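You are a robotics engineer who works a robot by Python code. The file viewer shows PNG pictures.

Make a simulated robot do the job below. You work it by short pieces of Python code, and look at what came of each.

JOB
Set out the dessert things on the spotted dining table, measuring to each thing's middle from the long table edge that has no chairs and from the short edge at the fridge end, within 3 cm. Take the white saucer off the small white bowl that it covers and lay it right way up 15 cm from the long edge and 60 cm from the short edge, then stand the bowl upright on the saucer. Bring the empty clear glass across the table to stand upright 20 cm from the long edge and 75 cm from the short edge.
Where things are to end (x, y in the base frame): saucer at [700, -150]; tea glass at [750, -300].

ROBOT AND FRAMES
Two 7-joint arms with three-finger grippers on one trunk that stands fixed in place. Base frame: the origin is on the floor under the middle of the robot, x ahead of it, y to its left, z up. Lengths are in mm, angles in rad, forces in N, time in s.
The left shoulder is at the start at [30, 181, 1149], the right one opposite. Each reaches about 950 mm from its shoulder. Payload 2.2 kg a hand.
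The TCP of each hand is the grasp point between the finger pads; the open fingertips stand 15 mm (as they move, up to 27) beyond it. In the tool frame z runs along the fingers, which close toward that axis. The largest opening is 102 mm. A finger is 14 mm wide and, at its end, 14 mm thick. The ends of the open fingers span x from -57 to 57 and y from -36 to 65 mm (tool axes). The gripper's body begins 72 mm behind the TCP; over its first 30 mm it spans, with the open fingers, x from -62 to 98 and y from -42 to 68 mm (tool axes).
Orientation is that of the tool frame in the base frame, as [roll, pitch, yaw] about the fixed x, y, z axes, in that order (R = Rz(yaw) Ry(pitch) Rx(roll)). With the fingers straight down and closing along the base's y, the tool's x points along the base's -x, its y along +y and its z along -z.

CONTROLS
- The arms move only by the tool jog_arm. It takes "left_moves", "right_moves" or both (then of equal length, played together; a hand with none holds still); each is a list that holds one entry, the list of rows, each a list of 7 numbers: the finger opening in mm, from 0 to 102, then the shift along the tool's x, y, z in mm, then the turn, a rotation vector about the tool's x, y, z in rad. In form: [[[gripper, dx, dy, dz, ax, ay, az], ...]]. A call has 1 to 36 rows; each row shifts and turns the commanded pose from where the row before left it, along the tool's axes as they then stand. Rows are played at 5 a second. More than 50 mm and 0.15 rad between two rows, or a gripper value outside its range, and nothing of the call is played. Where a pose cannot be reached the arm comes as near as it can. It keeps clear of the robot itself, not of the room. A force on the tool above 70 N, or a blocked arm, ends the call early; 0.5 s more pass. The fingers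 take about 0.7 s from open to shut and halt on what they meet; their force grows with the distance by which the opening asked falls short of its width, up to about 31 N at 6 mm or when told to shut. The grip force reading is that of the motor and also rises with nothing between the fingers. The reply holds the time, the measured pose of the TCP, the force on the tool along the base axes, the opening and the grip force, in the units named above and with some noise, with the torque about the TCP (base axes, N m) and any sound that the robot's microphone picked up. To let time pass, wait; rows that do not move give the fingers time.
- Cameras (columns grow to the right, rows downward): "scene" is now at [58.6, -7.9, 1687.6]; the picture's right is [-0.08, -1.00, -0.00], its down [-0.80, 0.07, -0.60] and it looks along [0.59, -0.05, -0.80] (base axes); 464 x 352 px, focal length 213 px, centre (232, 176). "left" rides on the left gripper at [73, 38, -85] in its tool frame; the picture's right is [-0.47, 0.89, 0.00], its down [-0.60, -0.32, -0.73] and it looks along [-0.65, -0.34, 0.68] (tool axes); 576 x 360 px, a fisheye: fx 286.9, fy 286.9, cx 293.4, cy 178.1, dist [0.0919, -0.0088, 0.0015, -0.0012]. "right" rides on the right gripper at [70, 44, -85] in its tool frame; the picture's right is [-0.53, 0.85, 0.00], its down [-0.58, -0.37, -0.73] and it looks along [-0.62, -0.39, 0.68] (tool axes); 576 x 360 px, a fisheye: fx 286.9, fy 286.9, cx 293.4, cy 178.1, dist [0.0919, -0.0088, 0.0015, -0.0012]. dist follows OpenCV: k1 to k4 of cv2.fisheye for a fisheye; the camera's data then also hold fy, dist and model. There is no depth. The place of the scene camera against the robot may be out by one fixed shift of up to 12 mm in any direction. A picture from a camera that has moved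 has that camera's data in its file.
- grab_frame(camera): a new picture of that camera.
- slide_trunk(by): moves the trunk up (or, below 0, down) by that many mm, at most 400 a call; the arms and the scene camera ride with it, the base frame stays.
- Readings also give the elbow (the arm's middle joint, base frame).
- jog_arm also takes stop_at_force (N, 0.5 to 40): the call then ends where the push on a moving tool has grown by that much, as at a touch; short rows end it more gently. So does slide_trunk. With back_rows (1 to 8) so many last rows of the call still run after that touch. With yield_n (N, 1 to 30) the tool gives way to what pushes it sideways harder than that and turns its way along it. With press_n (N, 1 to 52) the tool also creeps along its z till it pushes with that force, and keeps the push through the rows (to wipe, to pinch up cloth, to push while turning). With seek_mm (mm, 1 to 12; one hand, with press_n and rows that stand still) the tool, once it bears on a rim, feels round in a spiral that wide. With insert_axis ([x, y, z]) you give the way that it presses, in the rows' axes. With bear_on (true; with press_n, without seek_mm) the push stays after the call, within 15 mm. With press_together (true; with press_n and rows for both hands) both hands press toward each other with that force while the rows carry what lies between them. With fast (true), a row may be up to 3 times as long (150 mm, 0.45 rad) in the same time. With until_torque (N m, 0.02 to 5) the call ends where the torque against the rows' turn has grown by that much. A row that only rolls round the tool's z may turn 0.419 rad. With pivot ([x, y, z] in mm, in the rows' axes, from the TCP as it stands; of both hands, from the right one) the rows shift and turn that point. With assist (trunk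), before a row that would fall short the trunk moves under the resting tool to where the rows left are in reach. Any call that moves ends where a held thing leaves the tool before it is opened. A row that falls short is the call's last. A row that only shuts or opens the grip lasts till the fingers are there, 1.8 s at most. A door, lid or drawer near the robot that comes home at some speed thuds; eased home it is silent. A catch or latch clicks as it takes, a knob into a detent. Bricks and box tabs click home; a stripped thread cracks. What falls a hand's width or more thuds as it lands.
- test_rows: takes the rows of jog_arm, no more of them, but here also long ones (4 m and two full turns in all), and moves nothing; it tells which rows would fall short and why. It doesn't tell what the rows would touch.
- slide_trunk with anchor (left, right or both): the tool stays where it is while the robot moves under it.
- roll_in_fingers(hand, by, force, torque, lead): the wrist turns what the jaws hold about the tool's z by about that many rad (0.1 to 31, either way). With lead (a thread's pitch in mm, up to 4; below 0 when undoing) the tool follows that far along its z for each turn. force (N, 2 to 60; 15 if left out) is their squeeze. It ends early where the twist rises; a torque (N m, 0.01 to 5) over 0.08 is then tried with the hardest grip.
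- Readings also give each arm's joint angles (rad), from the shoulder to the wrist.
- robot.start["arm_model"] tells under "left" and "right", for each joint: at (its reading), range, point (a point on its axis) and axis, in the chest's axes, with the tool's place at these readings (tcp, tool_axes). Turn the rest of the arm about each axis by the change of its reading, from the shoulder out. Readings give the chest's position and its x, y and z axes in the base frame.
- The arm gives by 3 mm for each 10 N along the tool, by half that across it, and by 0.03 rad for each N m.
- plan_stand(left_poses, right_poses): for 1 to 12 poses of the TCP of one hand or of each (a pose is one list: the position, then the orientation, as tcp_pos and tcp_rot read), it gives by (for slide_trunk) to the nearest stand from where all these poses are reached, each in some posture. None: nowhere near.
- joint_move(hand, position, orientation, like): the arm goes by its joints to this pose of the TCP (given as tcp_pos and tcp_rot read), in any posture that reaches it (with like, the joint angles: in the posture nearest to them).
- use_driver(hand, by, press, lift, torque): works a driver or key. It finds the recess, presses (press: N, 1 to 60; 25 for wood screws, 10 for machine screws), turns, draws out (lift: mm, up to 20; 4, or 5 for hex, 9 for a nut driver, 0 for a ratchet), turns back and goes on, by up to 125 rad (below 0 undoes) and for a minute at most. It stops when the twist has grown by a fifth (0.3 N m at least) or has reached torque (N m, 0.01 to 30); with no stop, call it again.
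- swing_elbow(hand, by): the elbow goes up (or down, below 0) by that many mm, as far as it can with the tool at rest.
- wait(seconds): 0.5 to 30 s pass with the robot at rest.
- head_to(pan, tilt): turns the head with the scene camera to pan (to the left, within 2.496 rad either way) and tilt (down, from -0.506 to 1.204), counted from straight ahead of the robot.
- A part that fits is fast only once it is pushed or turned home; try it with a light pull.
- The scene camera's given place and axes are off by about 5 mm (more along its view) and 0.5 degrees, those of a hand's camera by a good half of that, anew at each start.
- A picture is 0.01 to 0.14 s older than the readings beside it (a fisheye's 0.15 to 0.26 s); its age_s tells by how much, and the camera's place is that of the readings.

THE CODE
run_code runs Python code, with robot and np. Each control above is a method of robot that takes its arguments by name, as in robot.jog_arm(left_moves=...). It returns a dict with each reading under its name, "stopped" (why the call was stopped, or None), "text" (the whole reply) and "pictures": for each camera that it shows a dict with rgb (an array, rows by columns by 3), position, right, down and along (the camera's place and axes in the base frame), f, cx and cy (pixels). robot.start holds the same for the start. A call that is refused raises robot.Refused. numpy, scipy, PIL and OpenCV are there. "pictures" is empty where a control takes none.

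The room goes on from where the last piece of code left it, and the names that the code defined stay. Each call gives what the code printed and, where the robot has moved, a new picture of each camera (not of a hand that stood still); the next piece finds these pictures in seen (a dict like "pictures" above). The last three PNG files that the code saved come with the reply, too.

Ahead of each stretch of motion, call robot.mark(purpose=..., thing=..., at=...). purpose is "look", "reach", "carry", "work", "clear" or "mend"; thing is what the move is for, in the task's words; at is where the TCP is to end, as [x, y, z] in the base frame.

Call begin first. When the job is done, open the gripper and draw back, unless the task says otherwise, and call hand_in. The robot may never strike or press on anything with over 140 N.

Request:
begin()

```text
The code runs in /workdir/runs/start0.
t: 0.0
left_tcp_pos: [597.3, 138.7, 1068.2]
left_tcp_rot: [-3.141, -0.002, -3.141]
left_wrist_force: [0.1, 0.1, -0.2]
left_wrist_torque: [-0.02, 0.03, 0.02]
left_opening: 100.2
left_grasp_force: 0.1
left_joint angles: [-0.161, 0.576, 0.145, 1.389, -0.386, 1.119, 0.346]
left_elbow: [280.0, 236.4, 1418.0]
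right_tcp_pos: [514.0, -307.3, 1093.3]
right_tcp_rot: [3.141, -0.001, 3.141]
right_wrist_force: [0.0, 0.4, -0.3]
right_wrist_torque: [-0.04, 0.02, -0.02]
right_opening: 99.4
right_grasp_force: 0.1
right_joint angles: [0.117, 0.234, 0.215, 1.604, -0.396, 1.08, 0.07]
right_elbow: [186.4, -312.5, 1459.8]
trunk travel left (down, up): [-233.0, 307.0]
chest position: [4.2, -0.7, 1147.4]
chest axes: [[1.0, -0.0002, -0.0033], [0.0002, 1.0, 0.0005], [0.0033, -0.0005, 1.0]]
head pan, tilt: [-0.084, 0.929]
at 0 s; pictures: scene, right, left
```

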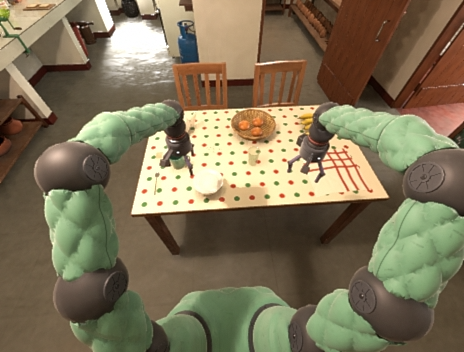

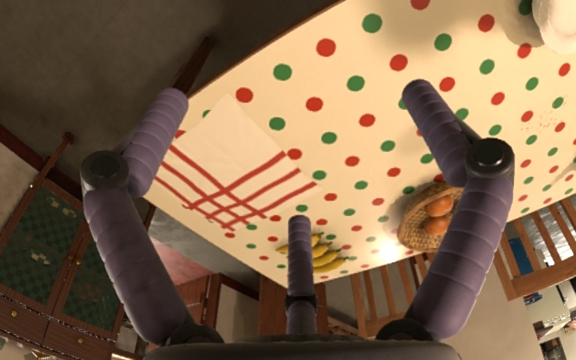

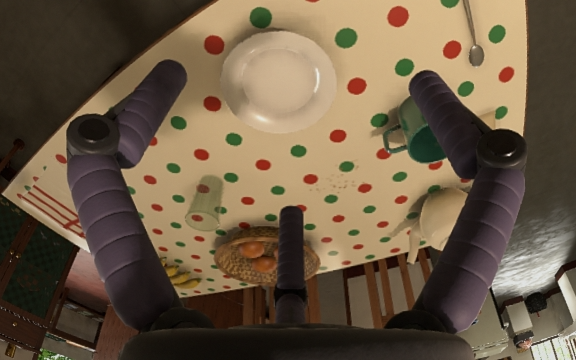

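```python
from PIL import Image
import cv2, json
S=robot.start
print(S.keys())
for k,p in S['pictures'].items():
    print(k,{a:(np.round(b,4).tolist() if not isinstance(b,str) else b) for a,b in p.items() if a!='rgb'})
print(S['arm_model'])
def save(img,name,scale=3,box=None):
    im=Image.fromarray(img)
    if box: im=im.crop(box)
    im=im.resize((int(im.width*scale),int(im.height*scale)),Image.BICUBIC); im.save(name)
save(S['pictures']['scene']['rgb'],'a.png',5,(120,80,400,240))
save(S['pictures']['left']['rgb'],'b.png',2.5)
save(S['pictures']['right']['rgb'],'c.png',2.5)
```

```text
dict_keys(['stopped', 'text', 't', 'left_tcp_pos', 'left_tcp_rot', 'left_wrist_force', 'left_wrist_torque', 'left_opening', 'left_grasp_force', 'left_joint angles', 'left_elbow', 'right_tcp_pos', 'right_tcp_rot', 'right_wrist_force', 'right_wrist_torque', 'right_opening', 'right_grasp_force', 'right_joint angles', 'right_elbow', 'trunk travel left (down, up)', 'chest position', 'chest axes', 'head pan, tilt', 'pictures', 'arm_model'])
scene {'position': [58.6, -7.9, 1687.6], 'right': [-0.0835, -0.9965, -0.0003], 'down': [-0.7996, 0.0671, -0.5967], 'along': [0.5947, -0.0496, -0.8024], 'f': 212.7, 'cx': 232.0, 'cy': 176.0, 'age_s': 0.036}
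right {'position': [444.0, -261.0, 1177.6], 'right': [0.5329, 0.8462, -0.0009], 'down': [0.5783, -0.3634, 0.7303], 'along': [0.6176, -0.3897, -0.6831], 'f': 286.9, 'cx': 293.4, 'cy': 178.1, 'fy': 286.9, 'dist': [0.0919, -0.0088, 0.0015, -0.0012], 'model': 'fisheye', 'age_s': 0.192}
left {'position': [524.1, 176.9, 1152.7], 'right': [0.4653, 0.8852, -0.0021], 'down': [0.6052, -0.3165, 0.7304], 'along': [0.6459, -0.3411, -0.6829], 'f': 286.9, 'cx': 293.4, 'cy': 178.1, 'fy': 286.9, 'dist': [0.0919, -0.0088, 0.0015, -0.0012], 'model': 'fisheye', 'age_s': 0.225}
{'left': {'at': [-0.16057, 0.57526, 0.14539, 1.38981, -0.38624, 1.11788, 0.34575], 'range': [[-2.25147, 2.25147], [-1.46608, 2.05949], [-0.45379, 1.65806], [0.03491, 2.56563], [-2.86234, 2.86234], [-2.00713, 2.00713], [-3.00197, 3.00197]], 'point': [[26.7, 124.3, -156.0], [26.2, 181.9, 1.3], [126.2, 220.5, 154.8], [276.0, 237.4, 272.2], [389.0, 211.9, 256.1], [588.3, 140.2, 154.4], [588.7, 140.1, 84.4]], 'axis': [[-0.0031, 0.3434, 0.9392], [0.1609, 0.9271, -0.3385], [0.1609, 0.9271, -0.3385], [0.1609, 0.9271, -0.3385], [-0.8484, 0.3052, 0.4326], [0.3391, 0.9407, 0.0013], [-0.0056, 0.0006, 1.0]], 'slides': [False, False, False, False, False, False, False], 'tcp': [589.6, 140.0, -74.1], 'tool_axes': [[-1.0, 0.0002, -0.0056], [0.0002, 1.0, -0.0006], [0.0056, -0.0006, -1.0]]}, 'right': {'at': [0.11641, 0.23318, 0.21433, 1.60361, -0.39602, 1.07984, 0.07016], 'range': [[-2.25147, 2.25147], [-1.46608, 2.05949], [-0.45379, 1.65806], [0.03491, 2.56563], [-2.86234, 2.86234], [-2.00713, 2.00713], [-3.00197, 3.00197]], 'point': [[26.7, -123.3, -155.8], [26.2, -180.6, 1.5], [68.6, -247.7, 171.1], [182.6, -312.4, 310.0], [297.5, -319.1, 289.5], [504.9, -304.6, 179.8], [505.3, -304.7, 109.8]], 'axis': [[0.0031, 0.3424, -0.9396], [0.115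, 0.9332, 0.3405], [0.115, 0.9332, 0.3405], [0.115, 0.9332, 0.3405], [0.8824, 0.0615, -0.4664], [-0.0699, 0.9976, -0.0008], [0.0057, -0.0004, -1.0]], 'slides': [False, False, False, False, False, False, False], 'tcp': [506.2, -304.7, -48.7], 'tool_axes': [[-1.0, 0.0002, -0.0057], [0.0002, 1.0, -0.0004], [0.0057, -0.0004, -1.0]]}}
at 0 s; pictures: a.png, b.png, c.png
```

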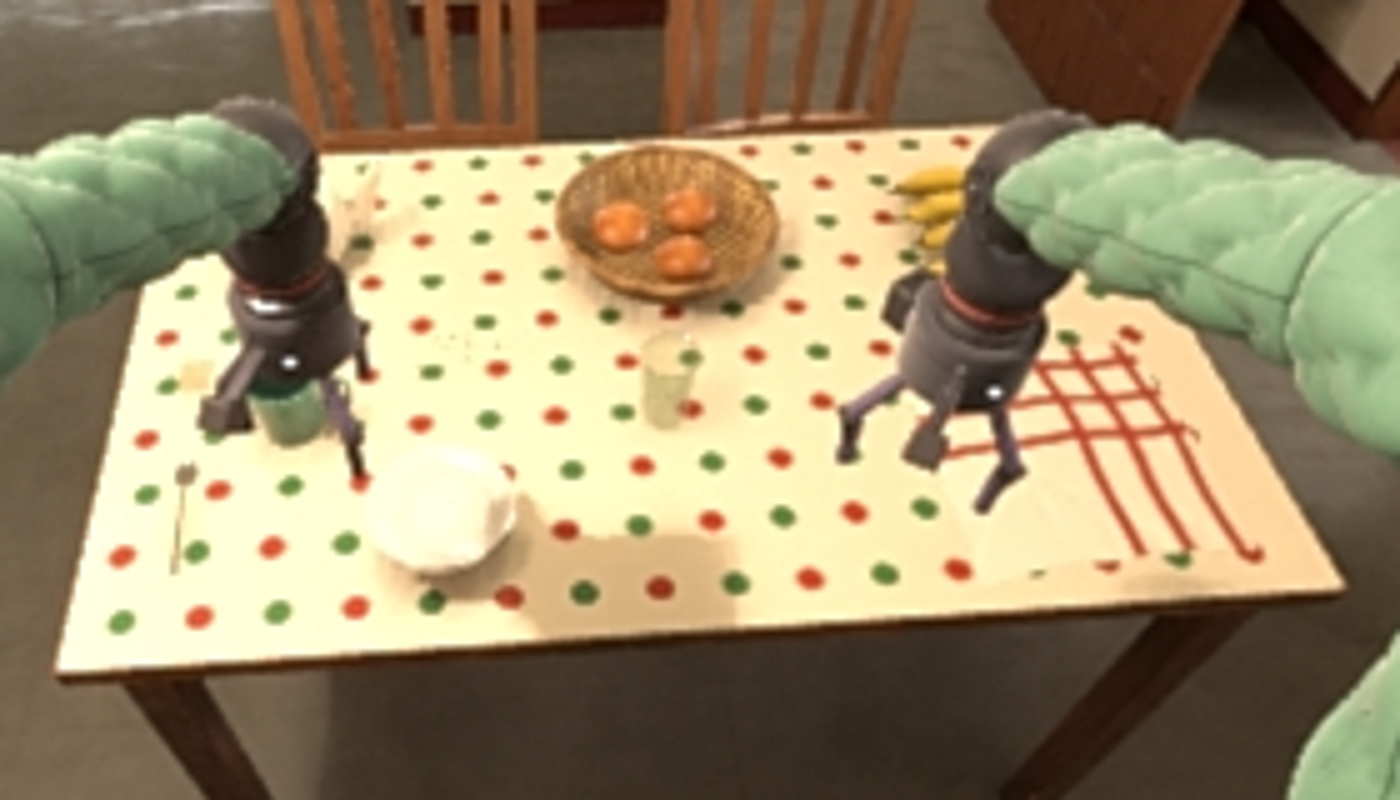

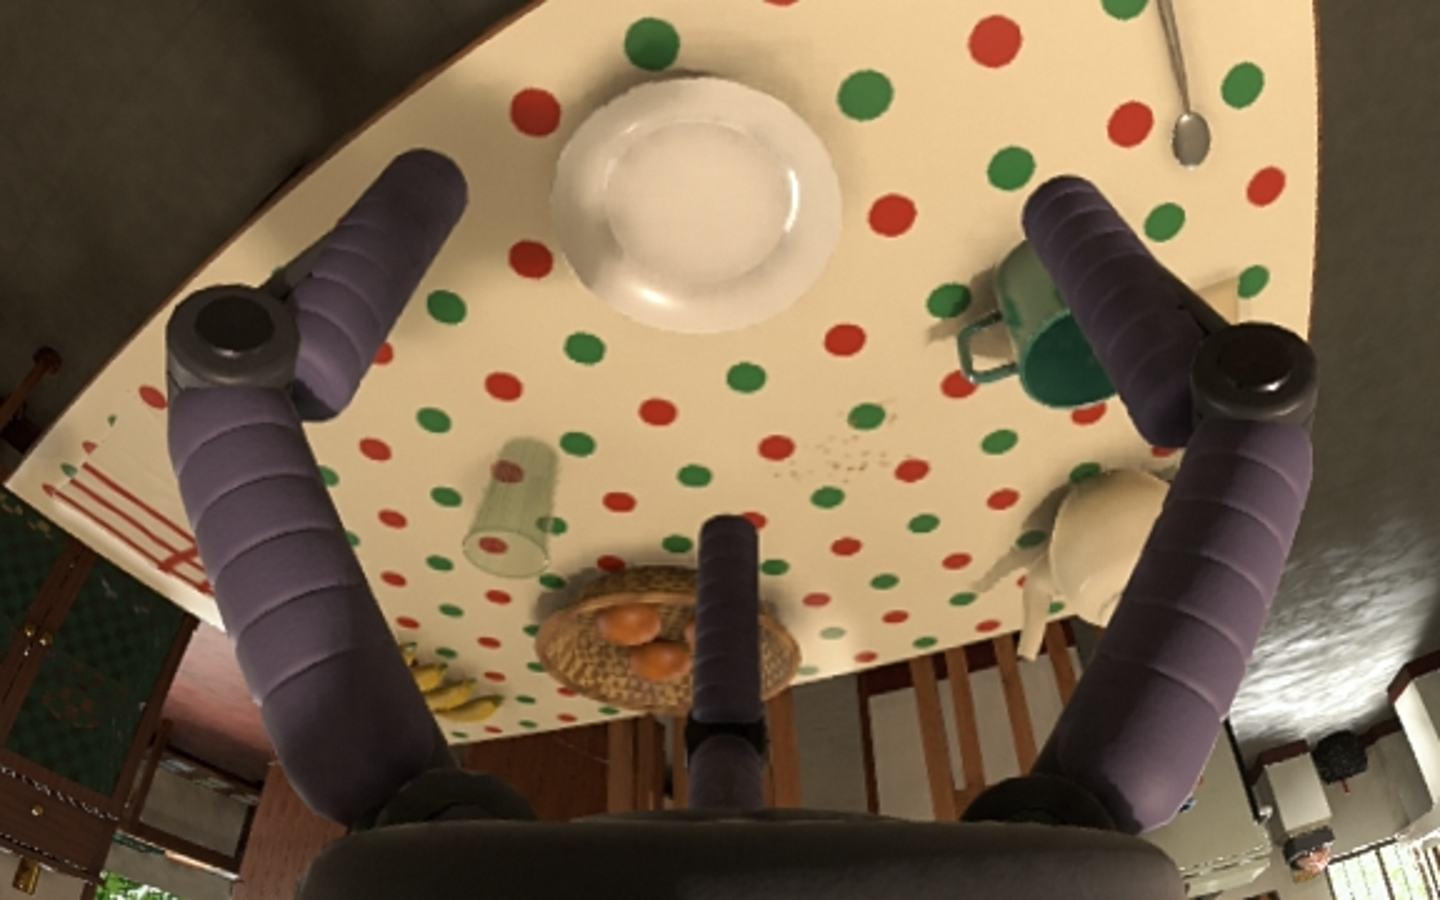

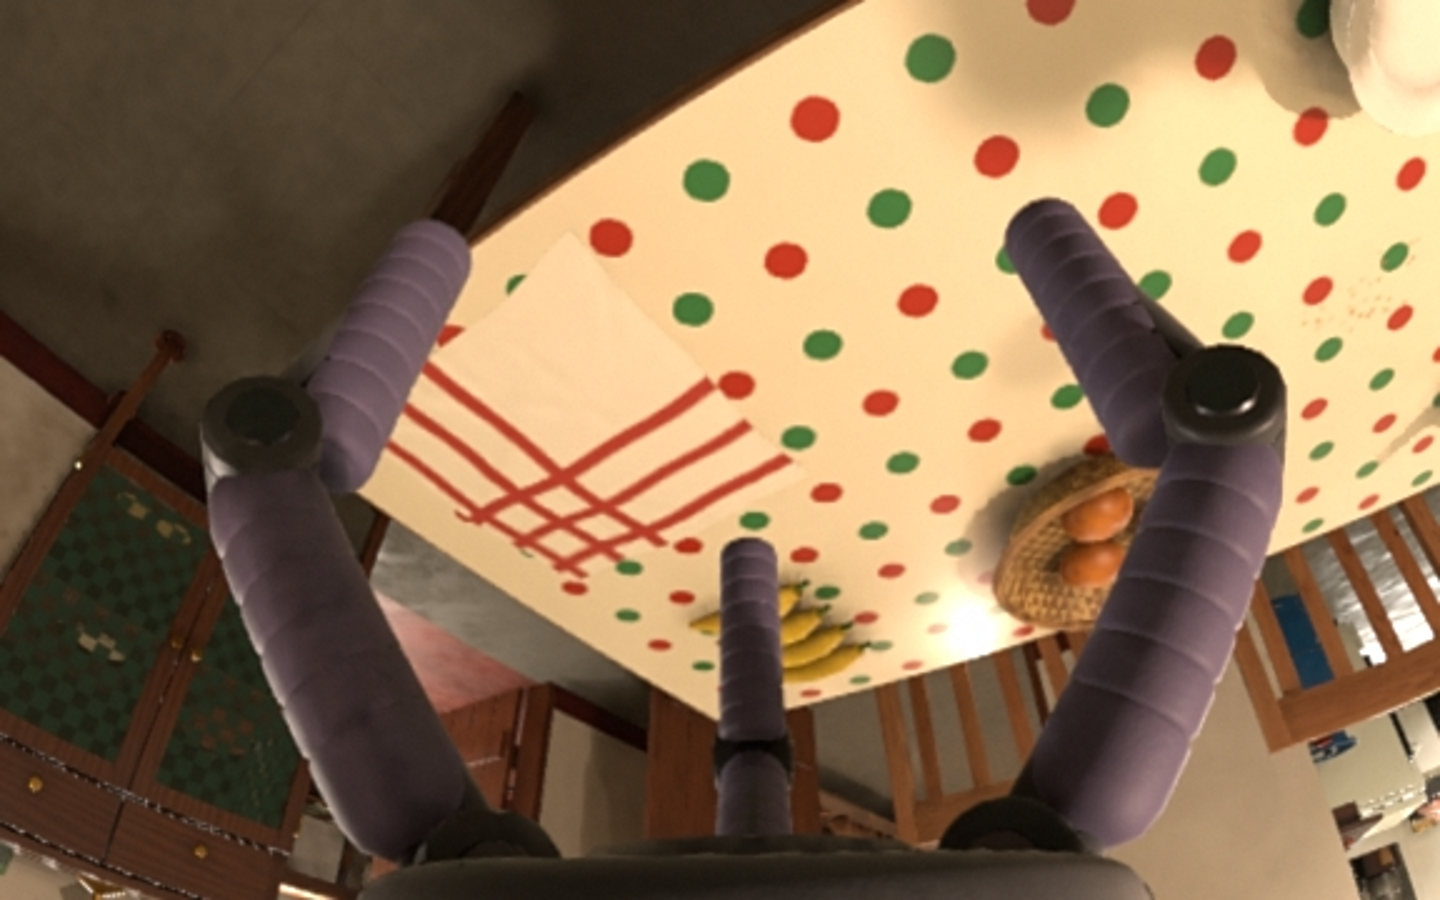

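```python
from scipy.spatial.transform import Rotation as Rot
from scipy import ndimage as ndi, optimize as opt
def camR(c): return np.array([c['right'],c['down'],c['along']]).T
def ray(c,uv):
    uv=np.atleast_2d(np.array(uv,float))
    x=(uv[:,0]-c['cx'])/c['f']; y=(uv[:,1]-c['cy'])/c.get('fy',c['f'])
    if c.get('model')=='fisheye':
        td=np.hypot(x,y); k=c['dist']; t=td.copy()
        for i in range(20):
            t2=t*t
            t-=(t*(1+k[0]*t2+k[1]*t2**2+k[2]*t2**3+k[3]*t2**4)-td)/(1+3*k[0]*t2+5*k[1]*t2**2+7*k[2]*t2**3+9*k[3]*t2**4)
        s=np.sin(t)/np.maximum(td,1e-9)
        d=np.stack([x*s,y*s,np.cos(t)],1)
    else:
        d=np.stack([x,y,np.ones_like(x)],1); d/=np.linalg.norm(d,axis=1)[:,None]
    return d@camR(c).T
def proj(c,P):
    P=np.atleast_2d(np.array(P,float)); q=(P-np.array(c['position']))@camR(c)
    if c.get('model')=='fisheye':
        r=np.hypot(q[:,0],q[:,1]); t=np.arctan2(r,q[:,2]); k=c['dist']; t2=t*t
        td=t*(1+k[0]*t2+k[1]*t2**2+k[2]*t2**3+k[3]*t2**4); s=td/np.maximum(r,1e-9)
        return np.stack([c['cx']+c['f']*q[:,0]*s,c['cy']+c['fy']*q[:,1]*s],1)
    return np.stack([c['cx']+c['f']*q[:,0]/q[:,2],c['cy']+c['f']*q[:,1]/q[:,2]],1)
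def onz(c,uv,z):
    d=ray(c,uv); p=np.array(c['position']); return p+d*((z-p[2])/d[:,2])[:,None]
def tri(obs):
    A=np.zeros((3,3));b=np.zeros(3);L=[]
    for c,uv in obs:
        d=ray(c,uv)[0];p=np.array(c['position']);M=np.eye(3)-np.outer(d,d);A+=M;b+=M@p;L.append((M,p))
    X=np.linalg.solve(A,b);return X,[round(float(np.linalg.norm(M@(X-p))),1) for M,p in L]
def dots(c):
    im=c['rgb'].astype(float); r,g,b=im[...,0],im[...,1],im[...,2]
    out=[]
    for col,m in (('r',(r>1.55*g)&(r>120)),('g',(g>1.02*r)&(g>1.25*b)&(g>50))):
        lab,n=ndi.label(m)
        for i,sl in enumerate(ndi.find_objects(lab)):
            mm=lab==i+1; a=mm.sum()
            if a<4 or a>3000: continue
            if sl[0].start==0 or sl[1].start==0 or sl[0].stop==im.shape[0] or sl[1].stop==im.shape[1]: continue
            ring=ndi.binary_dilation(mm,iterations=4)&~ndi.binary_dilation(mm,iterations=2)
            if np.percentile(r[ring],3)<130 or np.percentile(g[ring],3)<110: continue
            ys,xs=np.nonzero(mm)
            C=np.cov(xs,ys)+np.eye(2)/12; ev=np.linalg.eigvalsh(C)
            if a/(4*np.pi*np.sqrt(ev[0]*ev[1]))<0.9 or ev[1]/ev[0]>7: continue
            out.append((xs.mean(),ys.mean(),col=='r'))
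    return np.array(out,float)
P0=S['pictures']
D={k:dots(P0[k]) for k in P0}
print({k:len(v) for k,v in D.items()})
for z in range(700,860,10):
    W={k:onz(P0[k],D[k][:,:2],z) for k in D}
    s=[]
    for a,b in (('left','scene'),('right','scene'),('left','right')):
        d=np.linalg.norm(W[a][:,None]-W[b][None],axis=2)+1000*(D[a][:,2][:,None]!=D[b][:,2][None])
        s.append(round(np.percentile(d.min(1),30),1))
    print(z,s)
```

```text
{'scene': 11, 'right': 44, 'left': 39}
700 [np.float64(157.2), np.float64(160.4), np.float64(53.1)]
710 [np.float64(155.6), np.float64(159.2), np.float64(42.5)]
720 [np.float64(154.1), np.float64(157.9), np.float64(32.0)]
730 [np.float64(152.8), np.float64(156.7), np.float64(21.7)]
740 [np.float64(151.7), np.float64(155.5), np.float64(12.1)]
750 [np.float64(150.5), np.float64(154.3), np.float64(6.2)]
760 [np.float64(148.5), np.float64(152.7), np.float64(12.9)]
770 [np.float64(145.8), np.float64(148.8), np.float64(22.9)]
780 [np.float64(143.2), np.float64(145.1), np.float64(33.3)]
790 [np.float64(140.6), np.float64(141.5), np.float64(43.7)]
800 [np.float64(138.2), np.float64(137.9), np.float64(54.1)]
810 [np.float64(135.8), np.float64(134.4), np.float64(64.5)]
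820 [np.float64(133.4), np.float64(131.0), np.float64(61.3)]
830 [np.float64(131.2), np.float64(127.7), np.float64(59.2)]
840 [np.float64(129.0), np.float64(125.6), np.float64(60.0)]
850 [np.float64(126.5), np.float64(123.9), np.float64(63.5)]
at 0 s; pictures: none, as the robot has not moved
```

```python
def ortho(c,z,xr=(480,1380),yr=(-950,520),s=1.0,grid=100):
    xs=np.arange(xr[1],xr[0],-s); ys=np.arange(yr[1],yr[0],-s)
    X,Y=np.meshgrid(xs,ys,indexing='ij')
    uv=proj(c,np.stack([X.ravel(),Y.ravel(),np.full(X.size,z)],1)).reshape(*X.shape,2).astype(np.float32)
    im=cv2.remap(c['rgb'],uv[...,0],uv[...,1],cv2.INTER_CUBIC)
    if grid:
        for x in range(int(np.ceil(xr[0]/grid)*grid),int(xr[1]),grid):
            r=int((xr[1]-x)/s); cv2.line(im,(0,r),(im.shape[1],r),(0,0,255),1); cv2.putText(im,str(x),(2,r-2),0,0.5,(0,0,255),1)
        for y in range(int(np.ceil(yr[0]/grid)*grid),int(yr[1]),grid):
            r=int((yr[1]-y)/s); cv2.line(im,(r,0),(r,im.shape[0]),(0,0,255),1); cv2.putText(im,str(y),(r+2,14),0,0.5,(0,0,255),1)
    return im
for k,n in zip(('scene','left','right'),'abc'):
    Image.fromarray(ortho(P0[k],750)).save(n+'.png')
```

```text
at 0 s; pictures: a.png, b.png, c.png
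```

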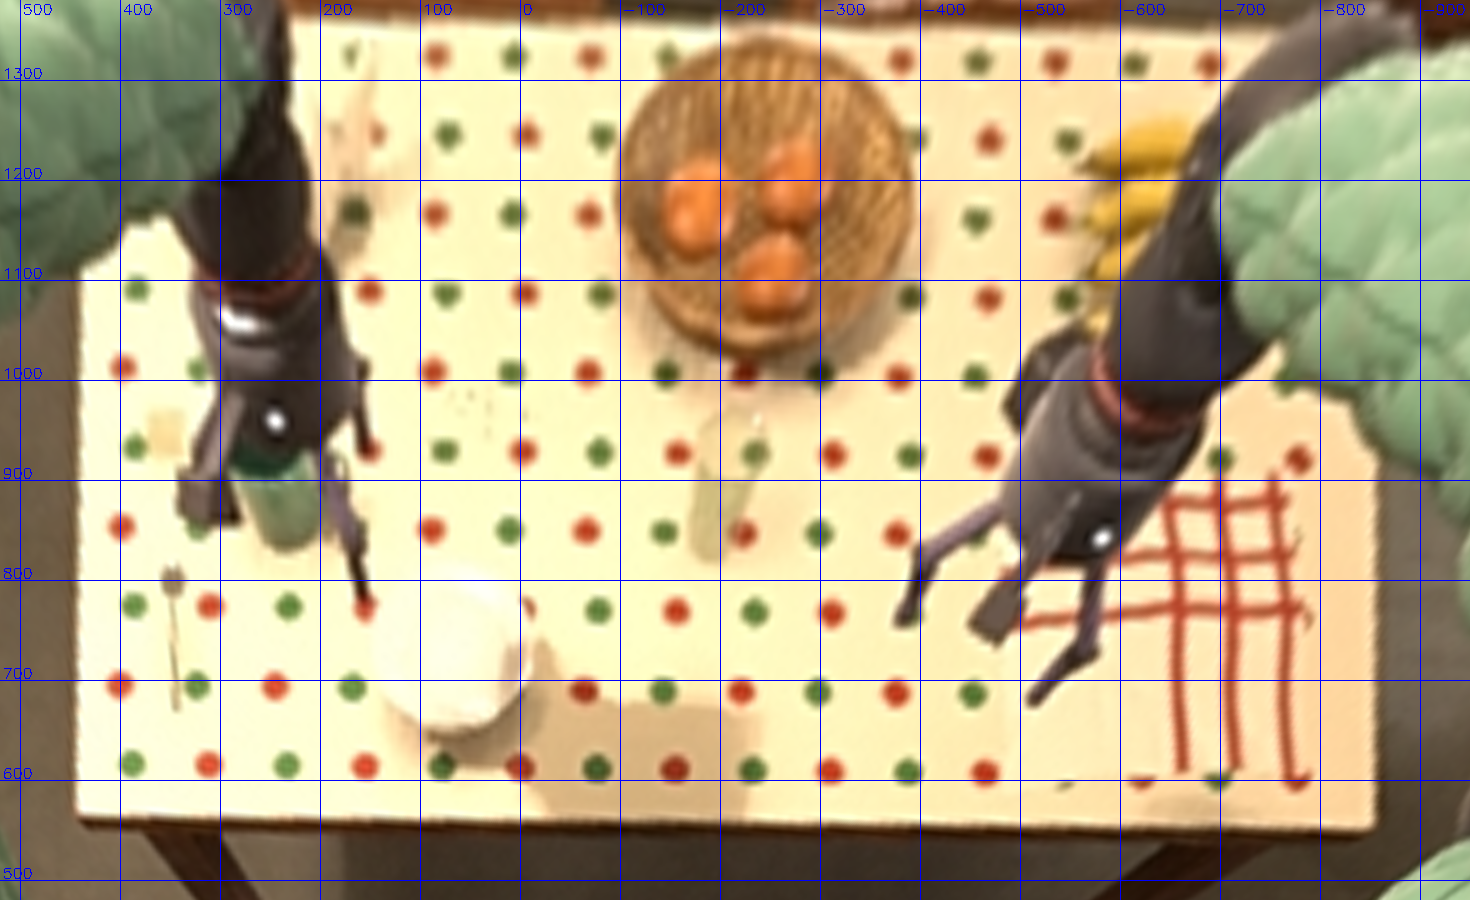

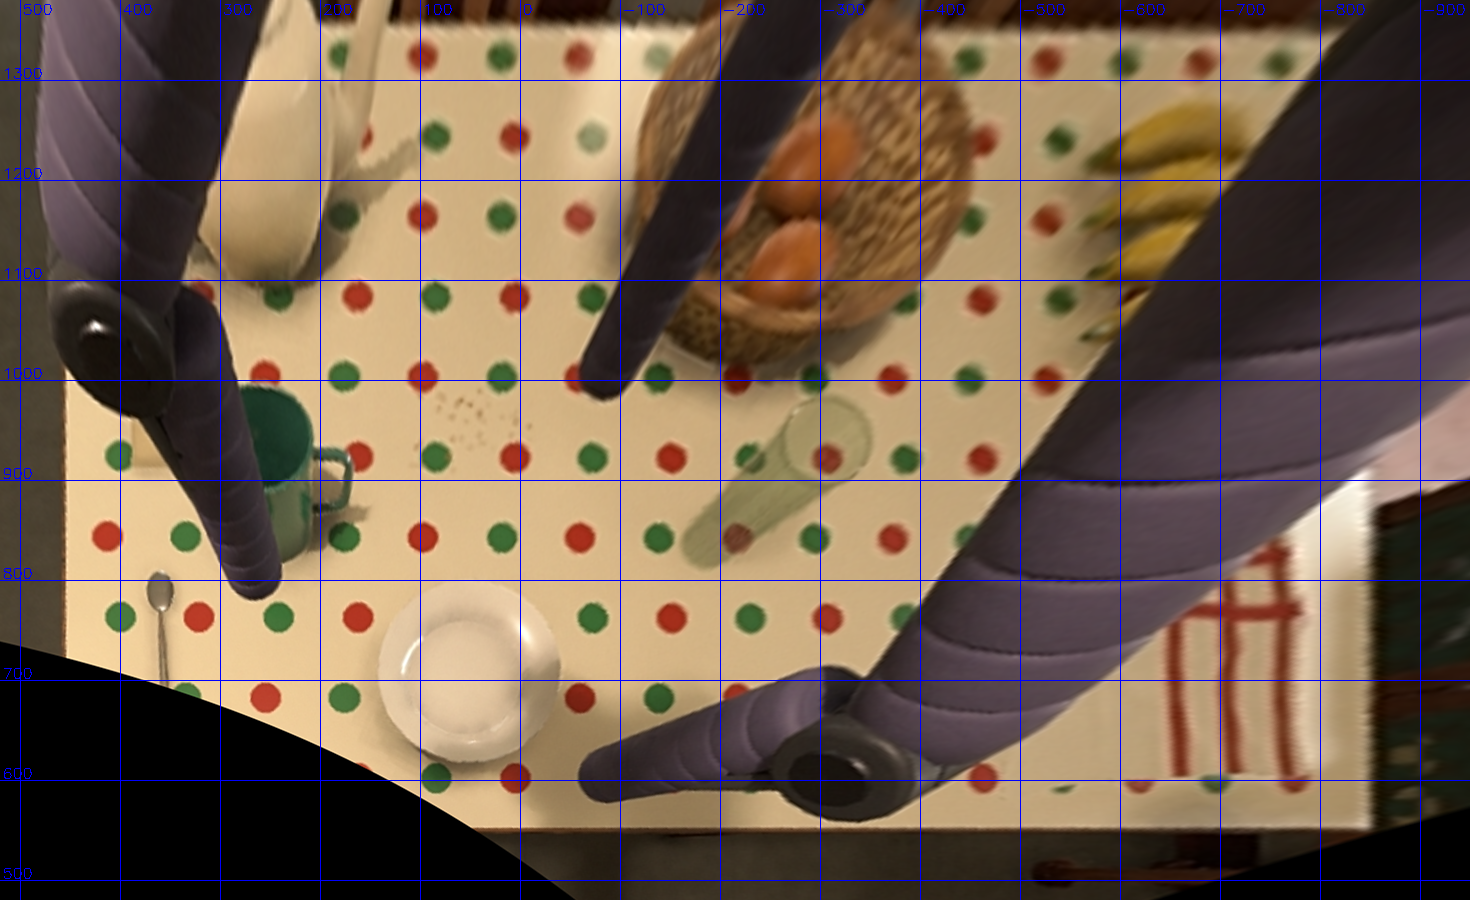

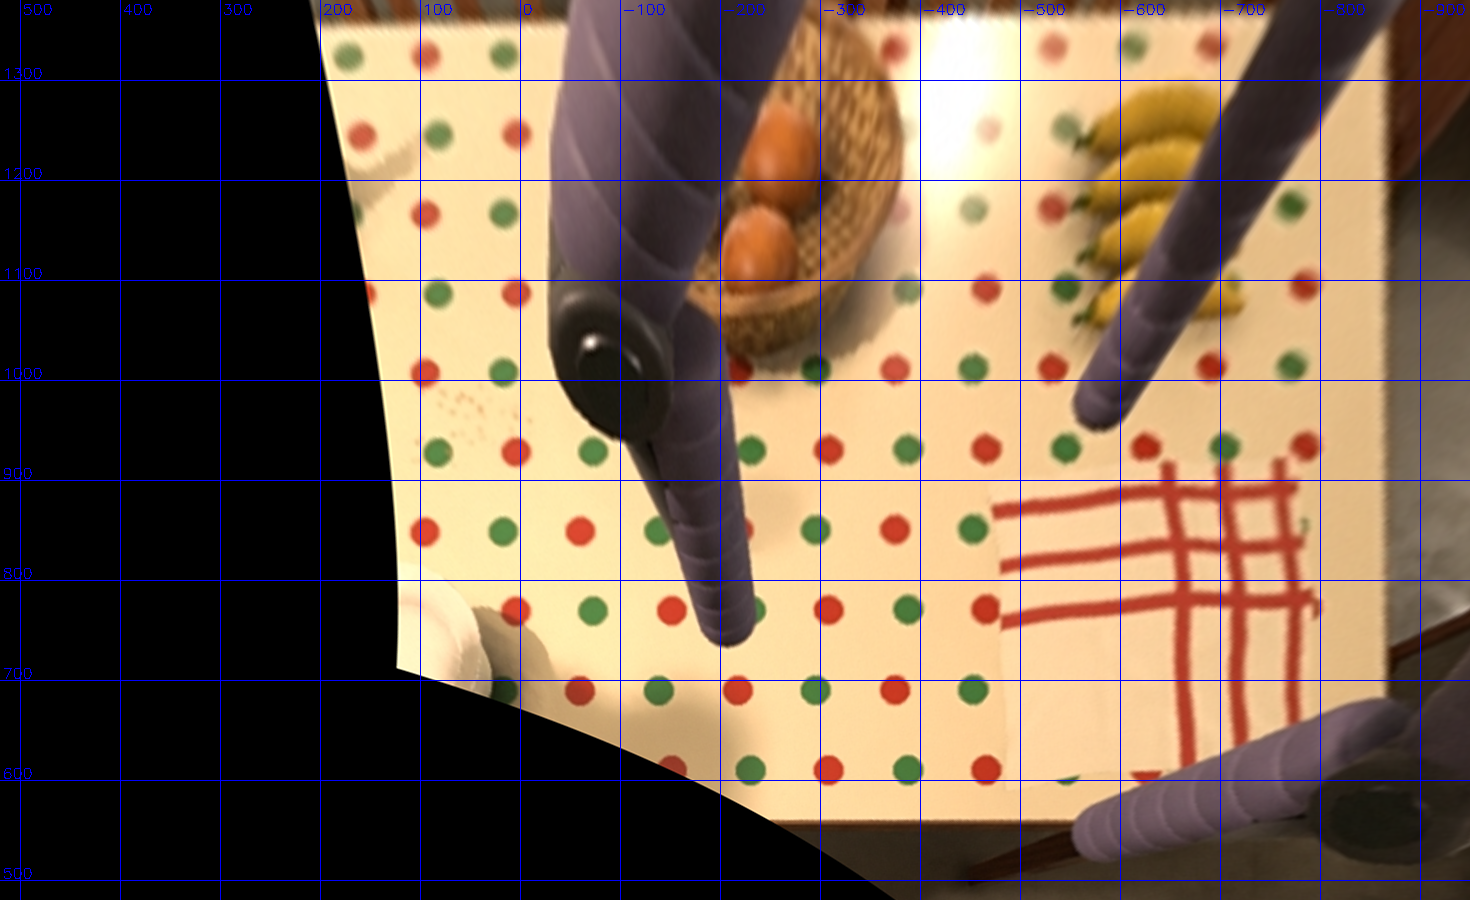

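```python
def grab(cam,n=4):
    L=[robot.grab_frame(camera=cam)['pictures'][cam] for i in range(n)]
    c=dict(L[-1]); c['rgb']=np.clip(np.mean([l['rgb'].astype(float) for l in L],0)+0.5,0,255).astype(np.uint8)
    for k in ('position','right','down','along'): c[k]=np.mean([l[k] for l in L],0)
    return c
A0={k:grab(k,6) for k in ('scene','left','right')}
def stretch(img,lo,hi): return np.clip((img.astype(float)-lo)/(hi-lo)*255,0,255).astype(np.uint8)
save(stretch(A0['left']['rgb'],70,240),'a.png',8,(205,15,355,145))
save(stretch(A0['right']['rgb'],120,255),'b.png',10,(486,0,576,70))
save(stretch(A0['scene']['rgb'],150,255),'c.png',12,(180,135,280,210))
for k in A0: print(k,A0[k]['position'])
```

```text
scene [  58.6   -7.9 1687.6]
left [ 524.1  176.9 1152.7]
right [ 444.  -261.  1177.6]
at 0 s; pictures: a.png, b.png, c.png
```

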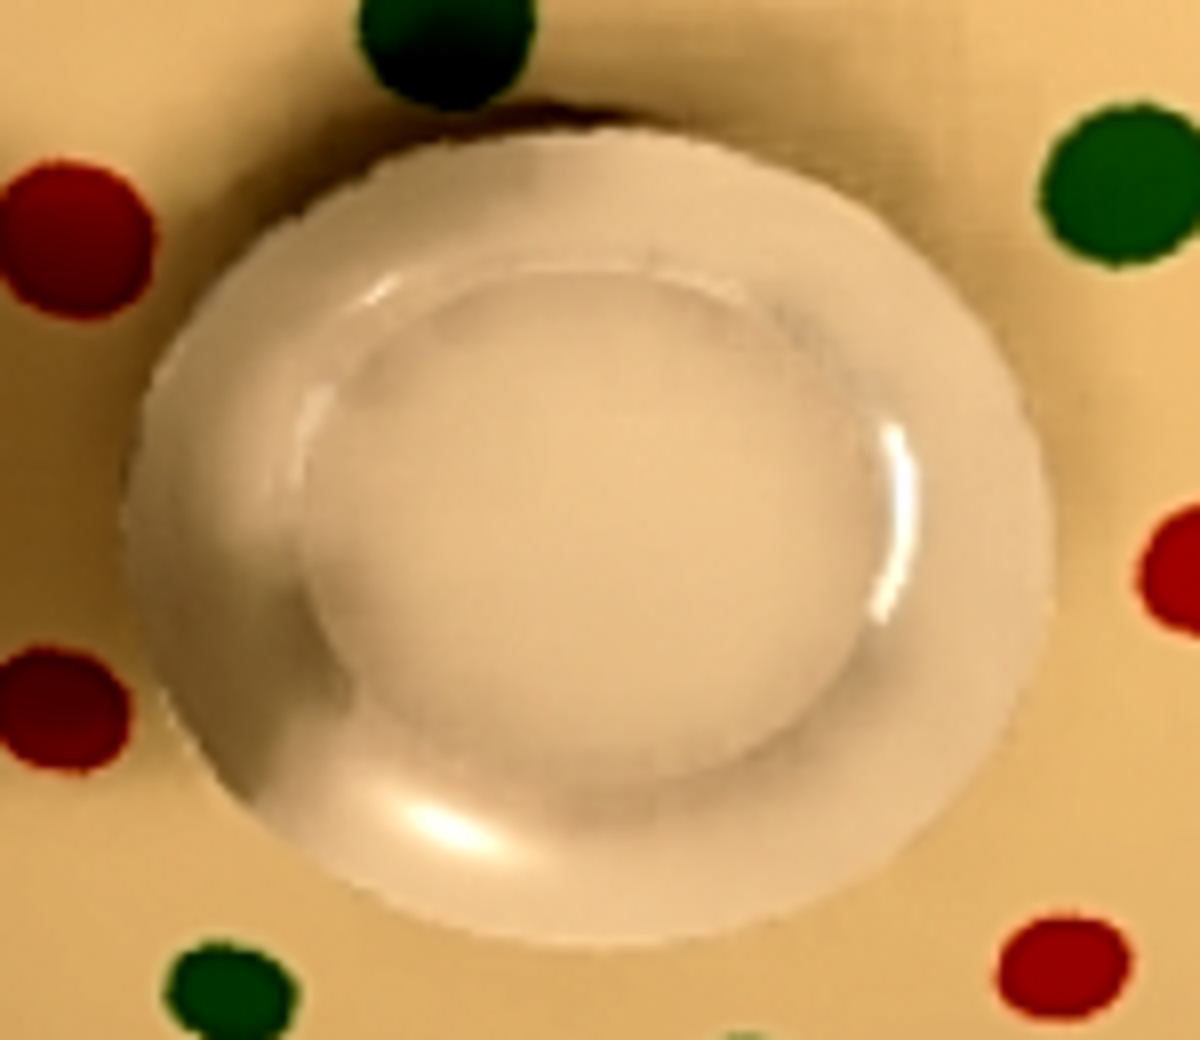

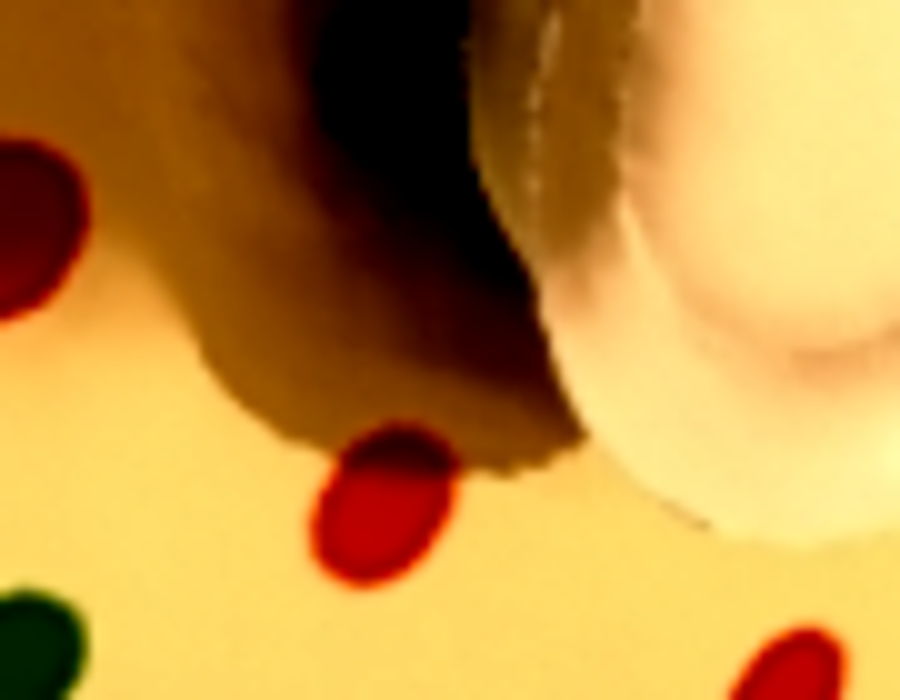

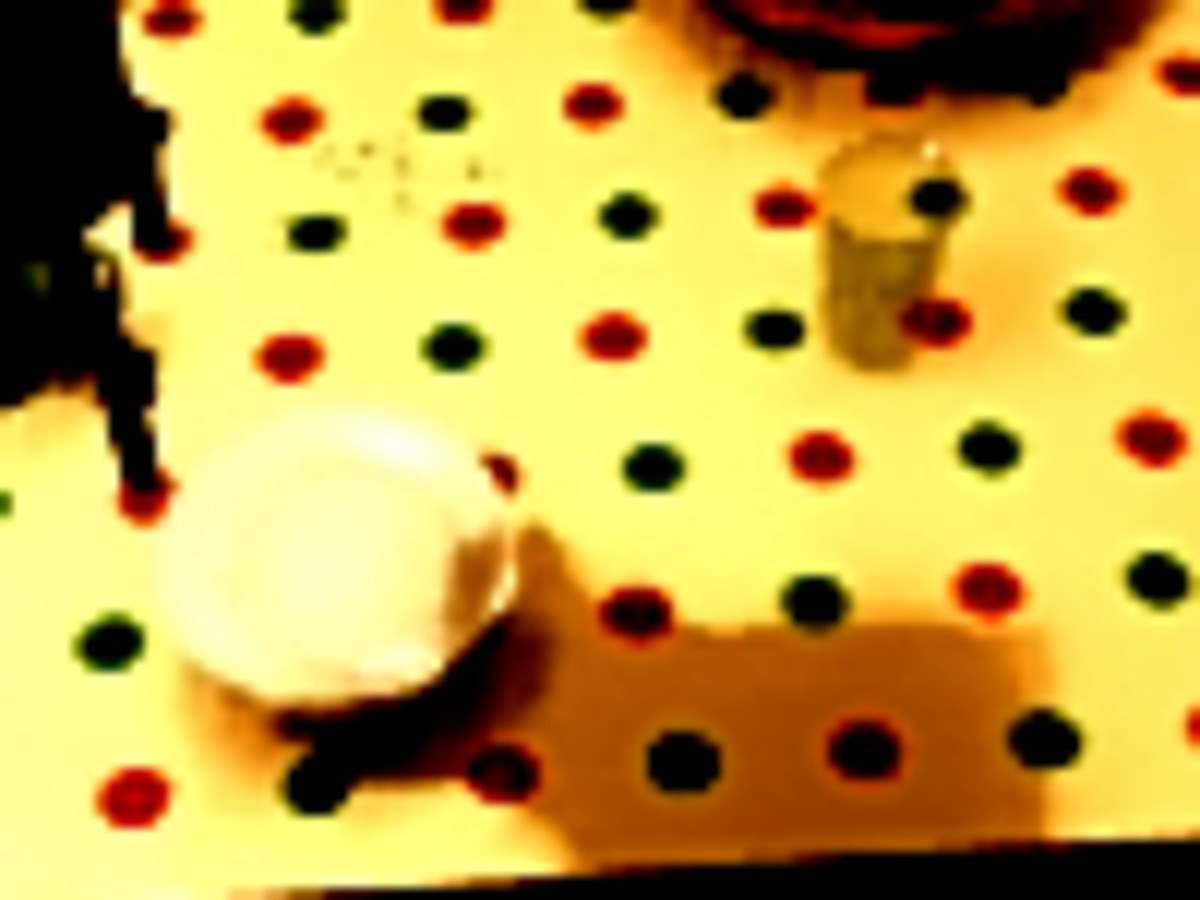

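```python
# approximate dot grid
def gridpt(i,j,g):  # g: x0,y0,dx,dy,off,rot
    x=g[2]*i; y=g[3]*j+g[4]*(i%2)
    return np.stack([g[0]+x-g[5]*y,g[1]+y+g[5]*x],-1)
g0=np.array([605,4,80,78.5,13,0.0])
def finddots(c,z=750,g=None):
    g=g0 if g is None else g
    out=[]
    for i in range(10):
        for j in range(-10,6):
            p=gridpt(i,j,g)
            uv=proj(c,[[p[0]+a,p[1]+b,z] for a,b in((0,0),(24,0),(-24,0),(0,24),(0,-24))])
            H,W=c['rgb'].shape[:2]
            if (uv<1).any() or (uv[:,0]>W-2).any() or (uv[:,1]>H-2).any(): continue
            v=np.array([*p,z])-c['position']
            if -v[2]/np.linalg.norm(v)<0.25: continue
            im=ortho(c,z,(p[0]-36,p[0]+35.9),(p[1]-36,p[1]+35.9),1.0,0).astype(float)
            red=((j+(i+1)//2*0+i)%2==0)
            ch=im[...,1] if red else im[...,0]
            bg=np.median(ch); lo=np.percentile(ch,3)
            if lo>0.7*bg: continue
            m=ch<(bg+lo)/2; lab,n=ndi.label(m); l=lab[36,36]
            if l==0: continue
            mm=lab==l; a=mm.sum()
            if a<520 or a>950: continue
            r,cc=np.nonzero(mm); ev=np.linalg.eigvalsh(np.cov(r,cc))
            if ev[1]/ev[0]>1.35 or a/(4*np.pi*np.sqrt(ev.prod()))<0.985: continue
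            ring=ndi.binary_dilation(mm,iterations=9)&~ndi.binary_dilation(mm,iterations=6)
            if ch[ring].min()<0.72*ch[ring].max(): continue
            P=[p[0]+35.9-r.mean(),p[1]+35.9-cc.mean(),z]
            out.append((i,j,*proj(c,P)[0]))
    return np.array(out)
def Rm(rpy): return Rot.from_euler('xyz',rpy).as_matrix()
def corr(c,e):  # e: shift (camera axes), turn (camera axes)
    R=camR(c); U,_,V=np.linalg.svd(R); R=U@V
    d=dict(c); d['position']=np.array(c['position'])+R@e[:3]; R2=R@Rot.from_rotvec(e[3:6]).as_matrix()
    d['right'],d['down'],d['along']=R2.T; return d
OBS=[(k,A0[k],finddots(A0[k])) for k in A0]
print([(o[0],len(o[2])) for o in OBS])
def bundle(OBS,ztab=None,verbose=True):
    idx={'scene':7,'left':13,'right':19}
    def res(x):
        r=[]
        for n,(k,c,d) in enumerate(OBS):
            e=x[idx[k]:idx[k]+6]+x[25+6*n:31+6*n]
            cc=corr(c,e); P=np.c_[gridpt(d[:,0],d[:,1],x[:6]),np.full(len(d),x[6])]
            r.append(((proj(cc,P)-d[:,2:])/0.25).ravel())
            r.append(x[25+6*n:31+6*n]/np.array([.4]*3+[.002]*3))
        r.append(x[7:13]/np.array([8,8,10,.009,.009,.009]))
        for k in('left','right'): r.append(x[idx[k]:idx[k]+6]/np.array([3,3,4,.005,.005,.005]))
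        r.append([x[5]/0.001])
        if ztab: r.append([(x[6]-ztab)/0.5])
        return np.concatenate(r)
    x=np.r_[g0,750,np.zeros(18+6*len(OBS))]
    s=opt.least_squares(res,x,loss='soft_l1',f_scale=2,x_scale='jac'); x=s.x
    sd=np.sqrt(np.diag(np.linalg.inv(s.jac.T@s.jac)))
    if verbose:
        print('grid',np.round(x[:7],3),'sd',np.round(sd[:7],2),'rms',np.sqrt(np.mean(s.fun**2)))
        for k in idx: print(k,np.round(x[idx[k]:idx[k]+6],4),np.round(sd[idx[k]:idx[k]+3],1))
    return x[:7],{k:x[idx[k]:idx[k]+6] for k in idx},[corr(c,x[idx[k]:idx[k]+6]+x[25+6*n:31+6*n]) for n,(k,c,d) in enumerate(OBS)]
np.set_printoptions(suppress=True,linewidth=150)
G,E,CC=bundle(OBS)
C0=dict(zip(A0,CC))
def px(pts,scale,x0,y0): return (np.array(pts,float)+0.5)/scale-0.5+[x0,y0]
rimL=px([(122,520),(150,385),(270,232),(420,152),(620,128),(800,172),(930,262),(1030,425),(1057,560),(1010,735),(890,860),(740,928),(590,948),(430,920),(255,805),(160,680)],8,205,15)
rimR=px([(552,30),(535,110),(533,210),(548,340),(585,432),(705,525),(800,545),(880,535)],10,486,0)
rimS=px([(190,665),(280,707),(350,708),(440,680),(500,615),(518,560),(487,475),(340,405),(155,560)],12,180,135)
def fitcircle(obs,x0):
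    def res(x): return np.concatenate([(np.linalg.norm(onz(c,uv,x[2])[:,:2]-x[:2],axis=1)-x[3])*w for c,uv,w in obs])
    s=opt.least_squares(res,x0); return s.x,np.round(s.fun,1)
print(fitcircle([(C0['left'],rimL,1),(C0['right'],rimR,.7),(C0['scene'],rimS,.3)],[680,70,815,75]))
save(stretch(A0['left']['rgb'],70,220),'a.png',12,(170,165,240,240))
```

```text
[('scene', 45), ('left', 47), ('right', 49)]
grid [604.317   5.23   78.445  77.041  12.642   0.    759.251] sd [2.85 2.26 0.66 0.65 0.16 0.   4.6 ] rms 0.4557208898102164
scene [-1.144   1.7545 -3.9011  0.0001 -0.0039 -0.0083] [3.  2.9 6. ]
left [ 0.2049  2.3409  3.2262 -0.0026 -0.0031 -0.0022] [2.7 2.3 3. ]
right [-0.3749 -2.0801 -2.3363  0.002   0.0047  0.0034] [2.6 2.3 3.1]
(array([680.50475118,  70.23245309, 821.57738253,  75.36967595]), array([ 0.4,  0.5, -0.1, -0.3, -0.2,  0.2, -0. , -1. , -0.2,  0.6,  0. , -0.3,  0.1,  0.3, -1.4, -0.4, -0.5, -0.2, -0.5,  0.1,  0.5, -0.2,  0.3,
        0.8,  0.8,  0.9,  0.9,  1.4,  0.8,  0.8, -0.2,  0.7, -0.6]))
at 0 s; pictures: a.png
```

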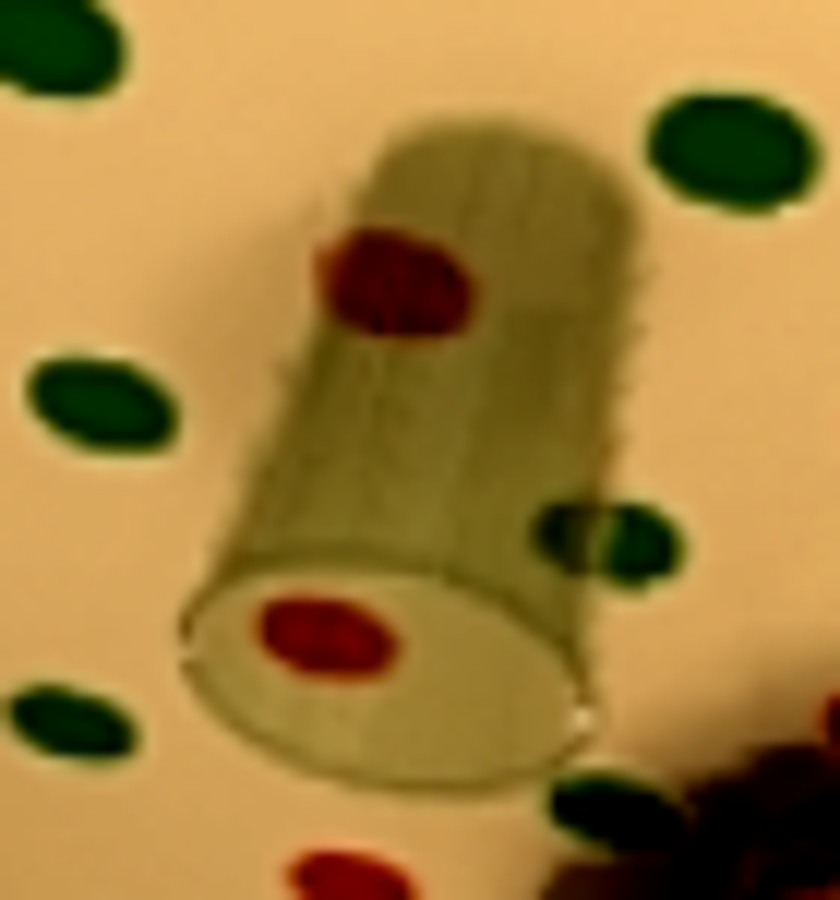

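```python
def pose(r,h): return np.array(r[h+'_tcp_pos'],float),Rm(r[h+'_tcp_rot'])
def overlay(c,curves,name,scale=3,box=None,lohi=None):
    box=box or (0,0,c['rgb'].shape[1],c['rgb'].shape[0])
    img=c['rgb'] if lohi is None else stretch(c['rgb'],*lohi)
    im=np.array(Image.fromarray(img).crop(box).resize((int((box[2]-box[0])*scale),int((box[3]-box[1])*scale)),Image.BICUBIC))
    cols=[(0,255,255),(255,0,255),(0,0,255),(0,255,0),(255,0,0)]
    for n,P in enumerate(curves):
        uv=(proj(c,P)-box[:2]+0.5)*scale-0.5
        for u,v in uv:
            if abs(u)<1e4 and abs(v)<1e4: cv2.circle(im,(int(round(u)),int(round(v))),1,cols[n%5],-1)
    Image.fromarray(im).save(name)
def circ(x,y,z,r,n=90):
    t=np.linspace(0,2*np.pi,n,endpoint=False); return np.c_[x+r*np.cos(t),y+r*np.sin(t),np.full(n,z)]
def fingersil(c,p,R,op,tip=15):
    out=[]; cp=np.array(c['position'])
    for a in (90,-30,210):
        r=op/2+7; q=p+R@[r*np.cos(np.radians(a)),r*np.sin(np.radians(a)),tip-7]; z=R[:,2]
        v=q-cp; v/=np.linalg.norm(v); s=np.cross(v,z); s/=np.linalg.norm(s); u=np.cross(s,v)
        L=[q+7*(np.cos(t)*s+np.sin(t)*u) for t in np.linspace(0,np.pi,20)]
        L+=[q-z*d+sg*7*s for d in np.arange(0,35,2) for sg in(-1,1)]
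        out.append(np.array(L))
    return out
for h,n in (('left','a'),('right','b')):
    p,R=pose(S,h); overlay(C0[h],fingersil(C0[h],p,R,100),n+'.png',3,(50,30,540,330))
```

```text
at 0 s; pictures: a.png, b.png
```

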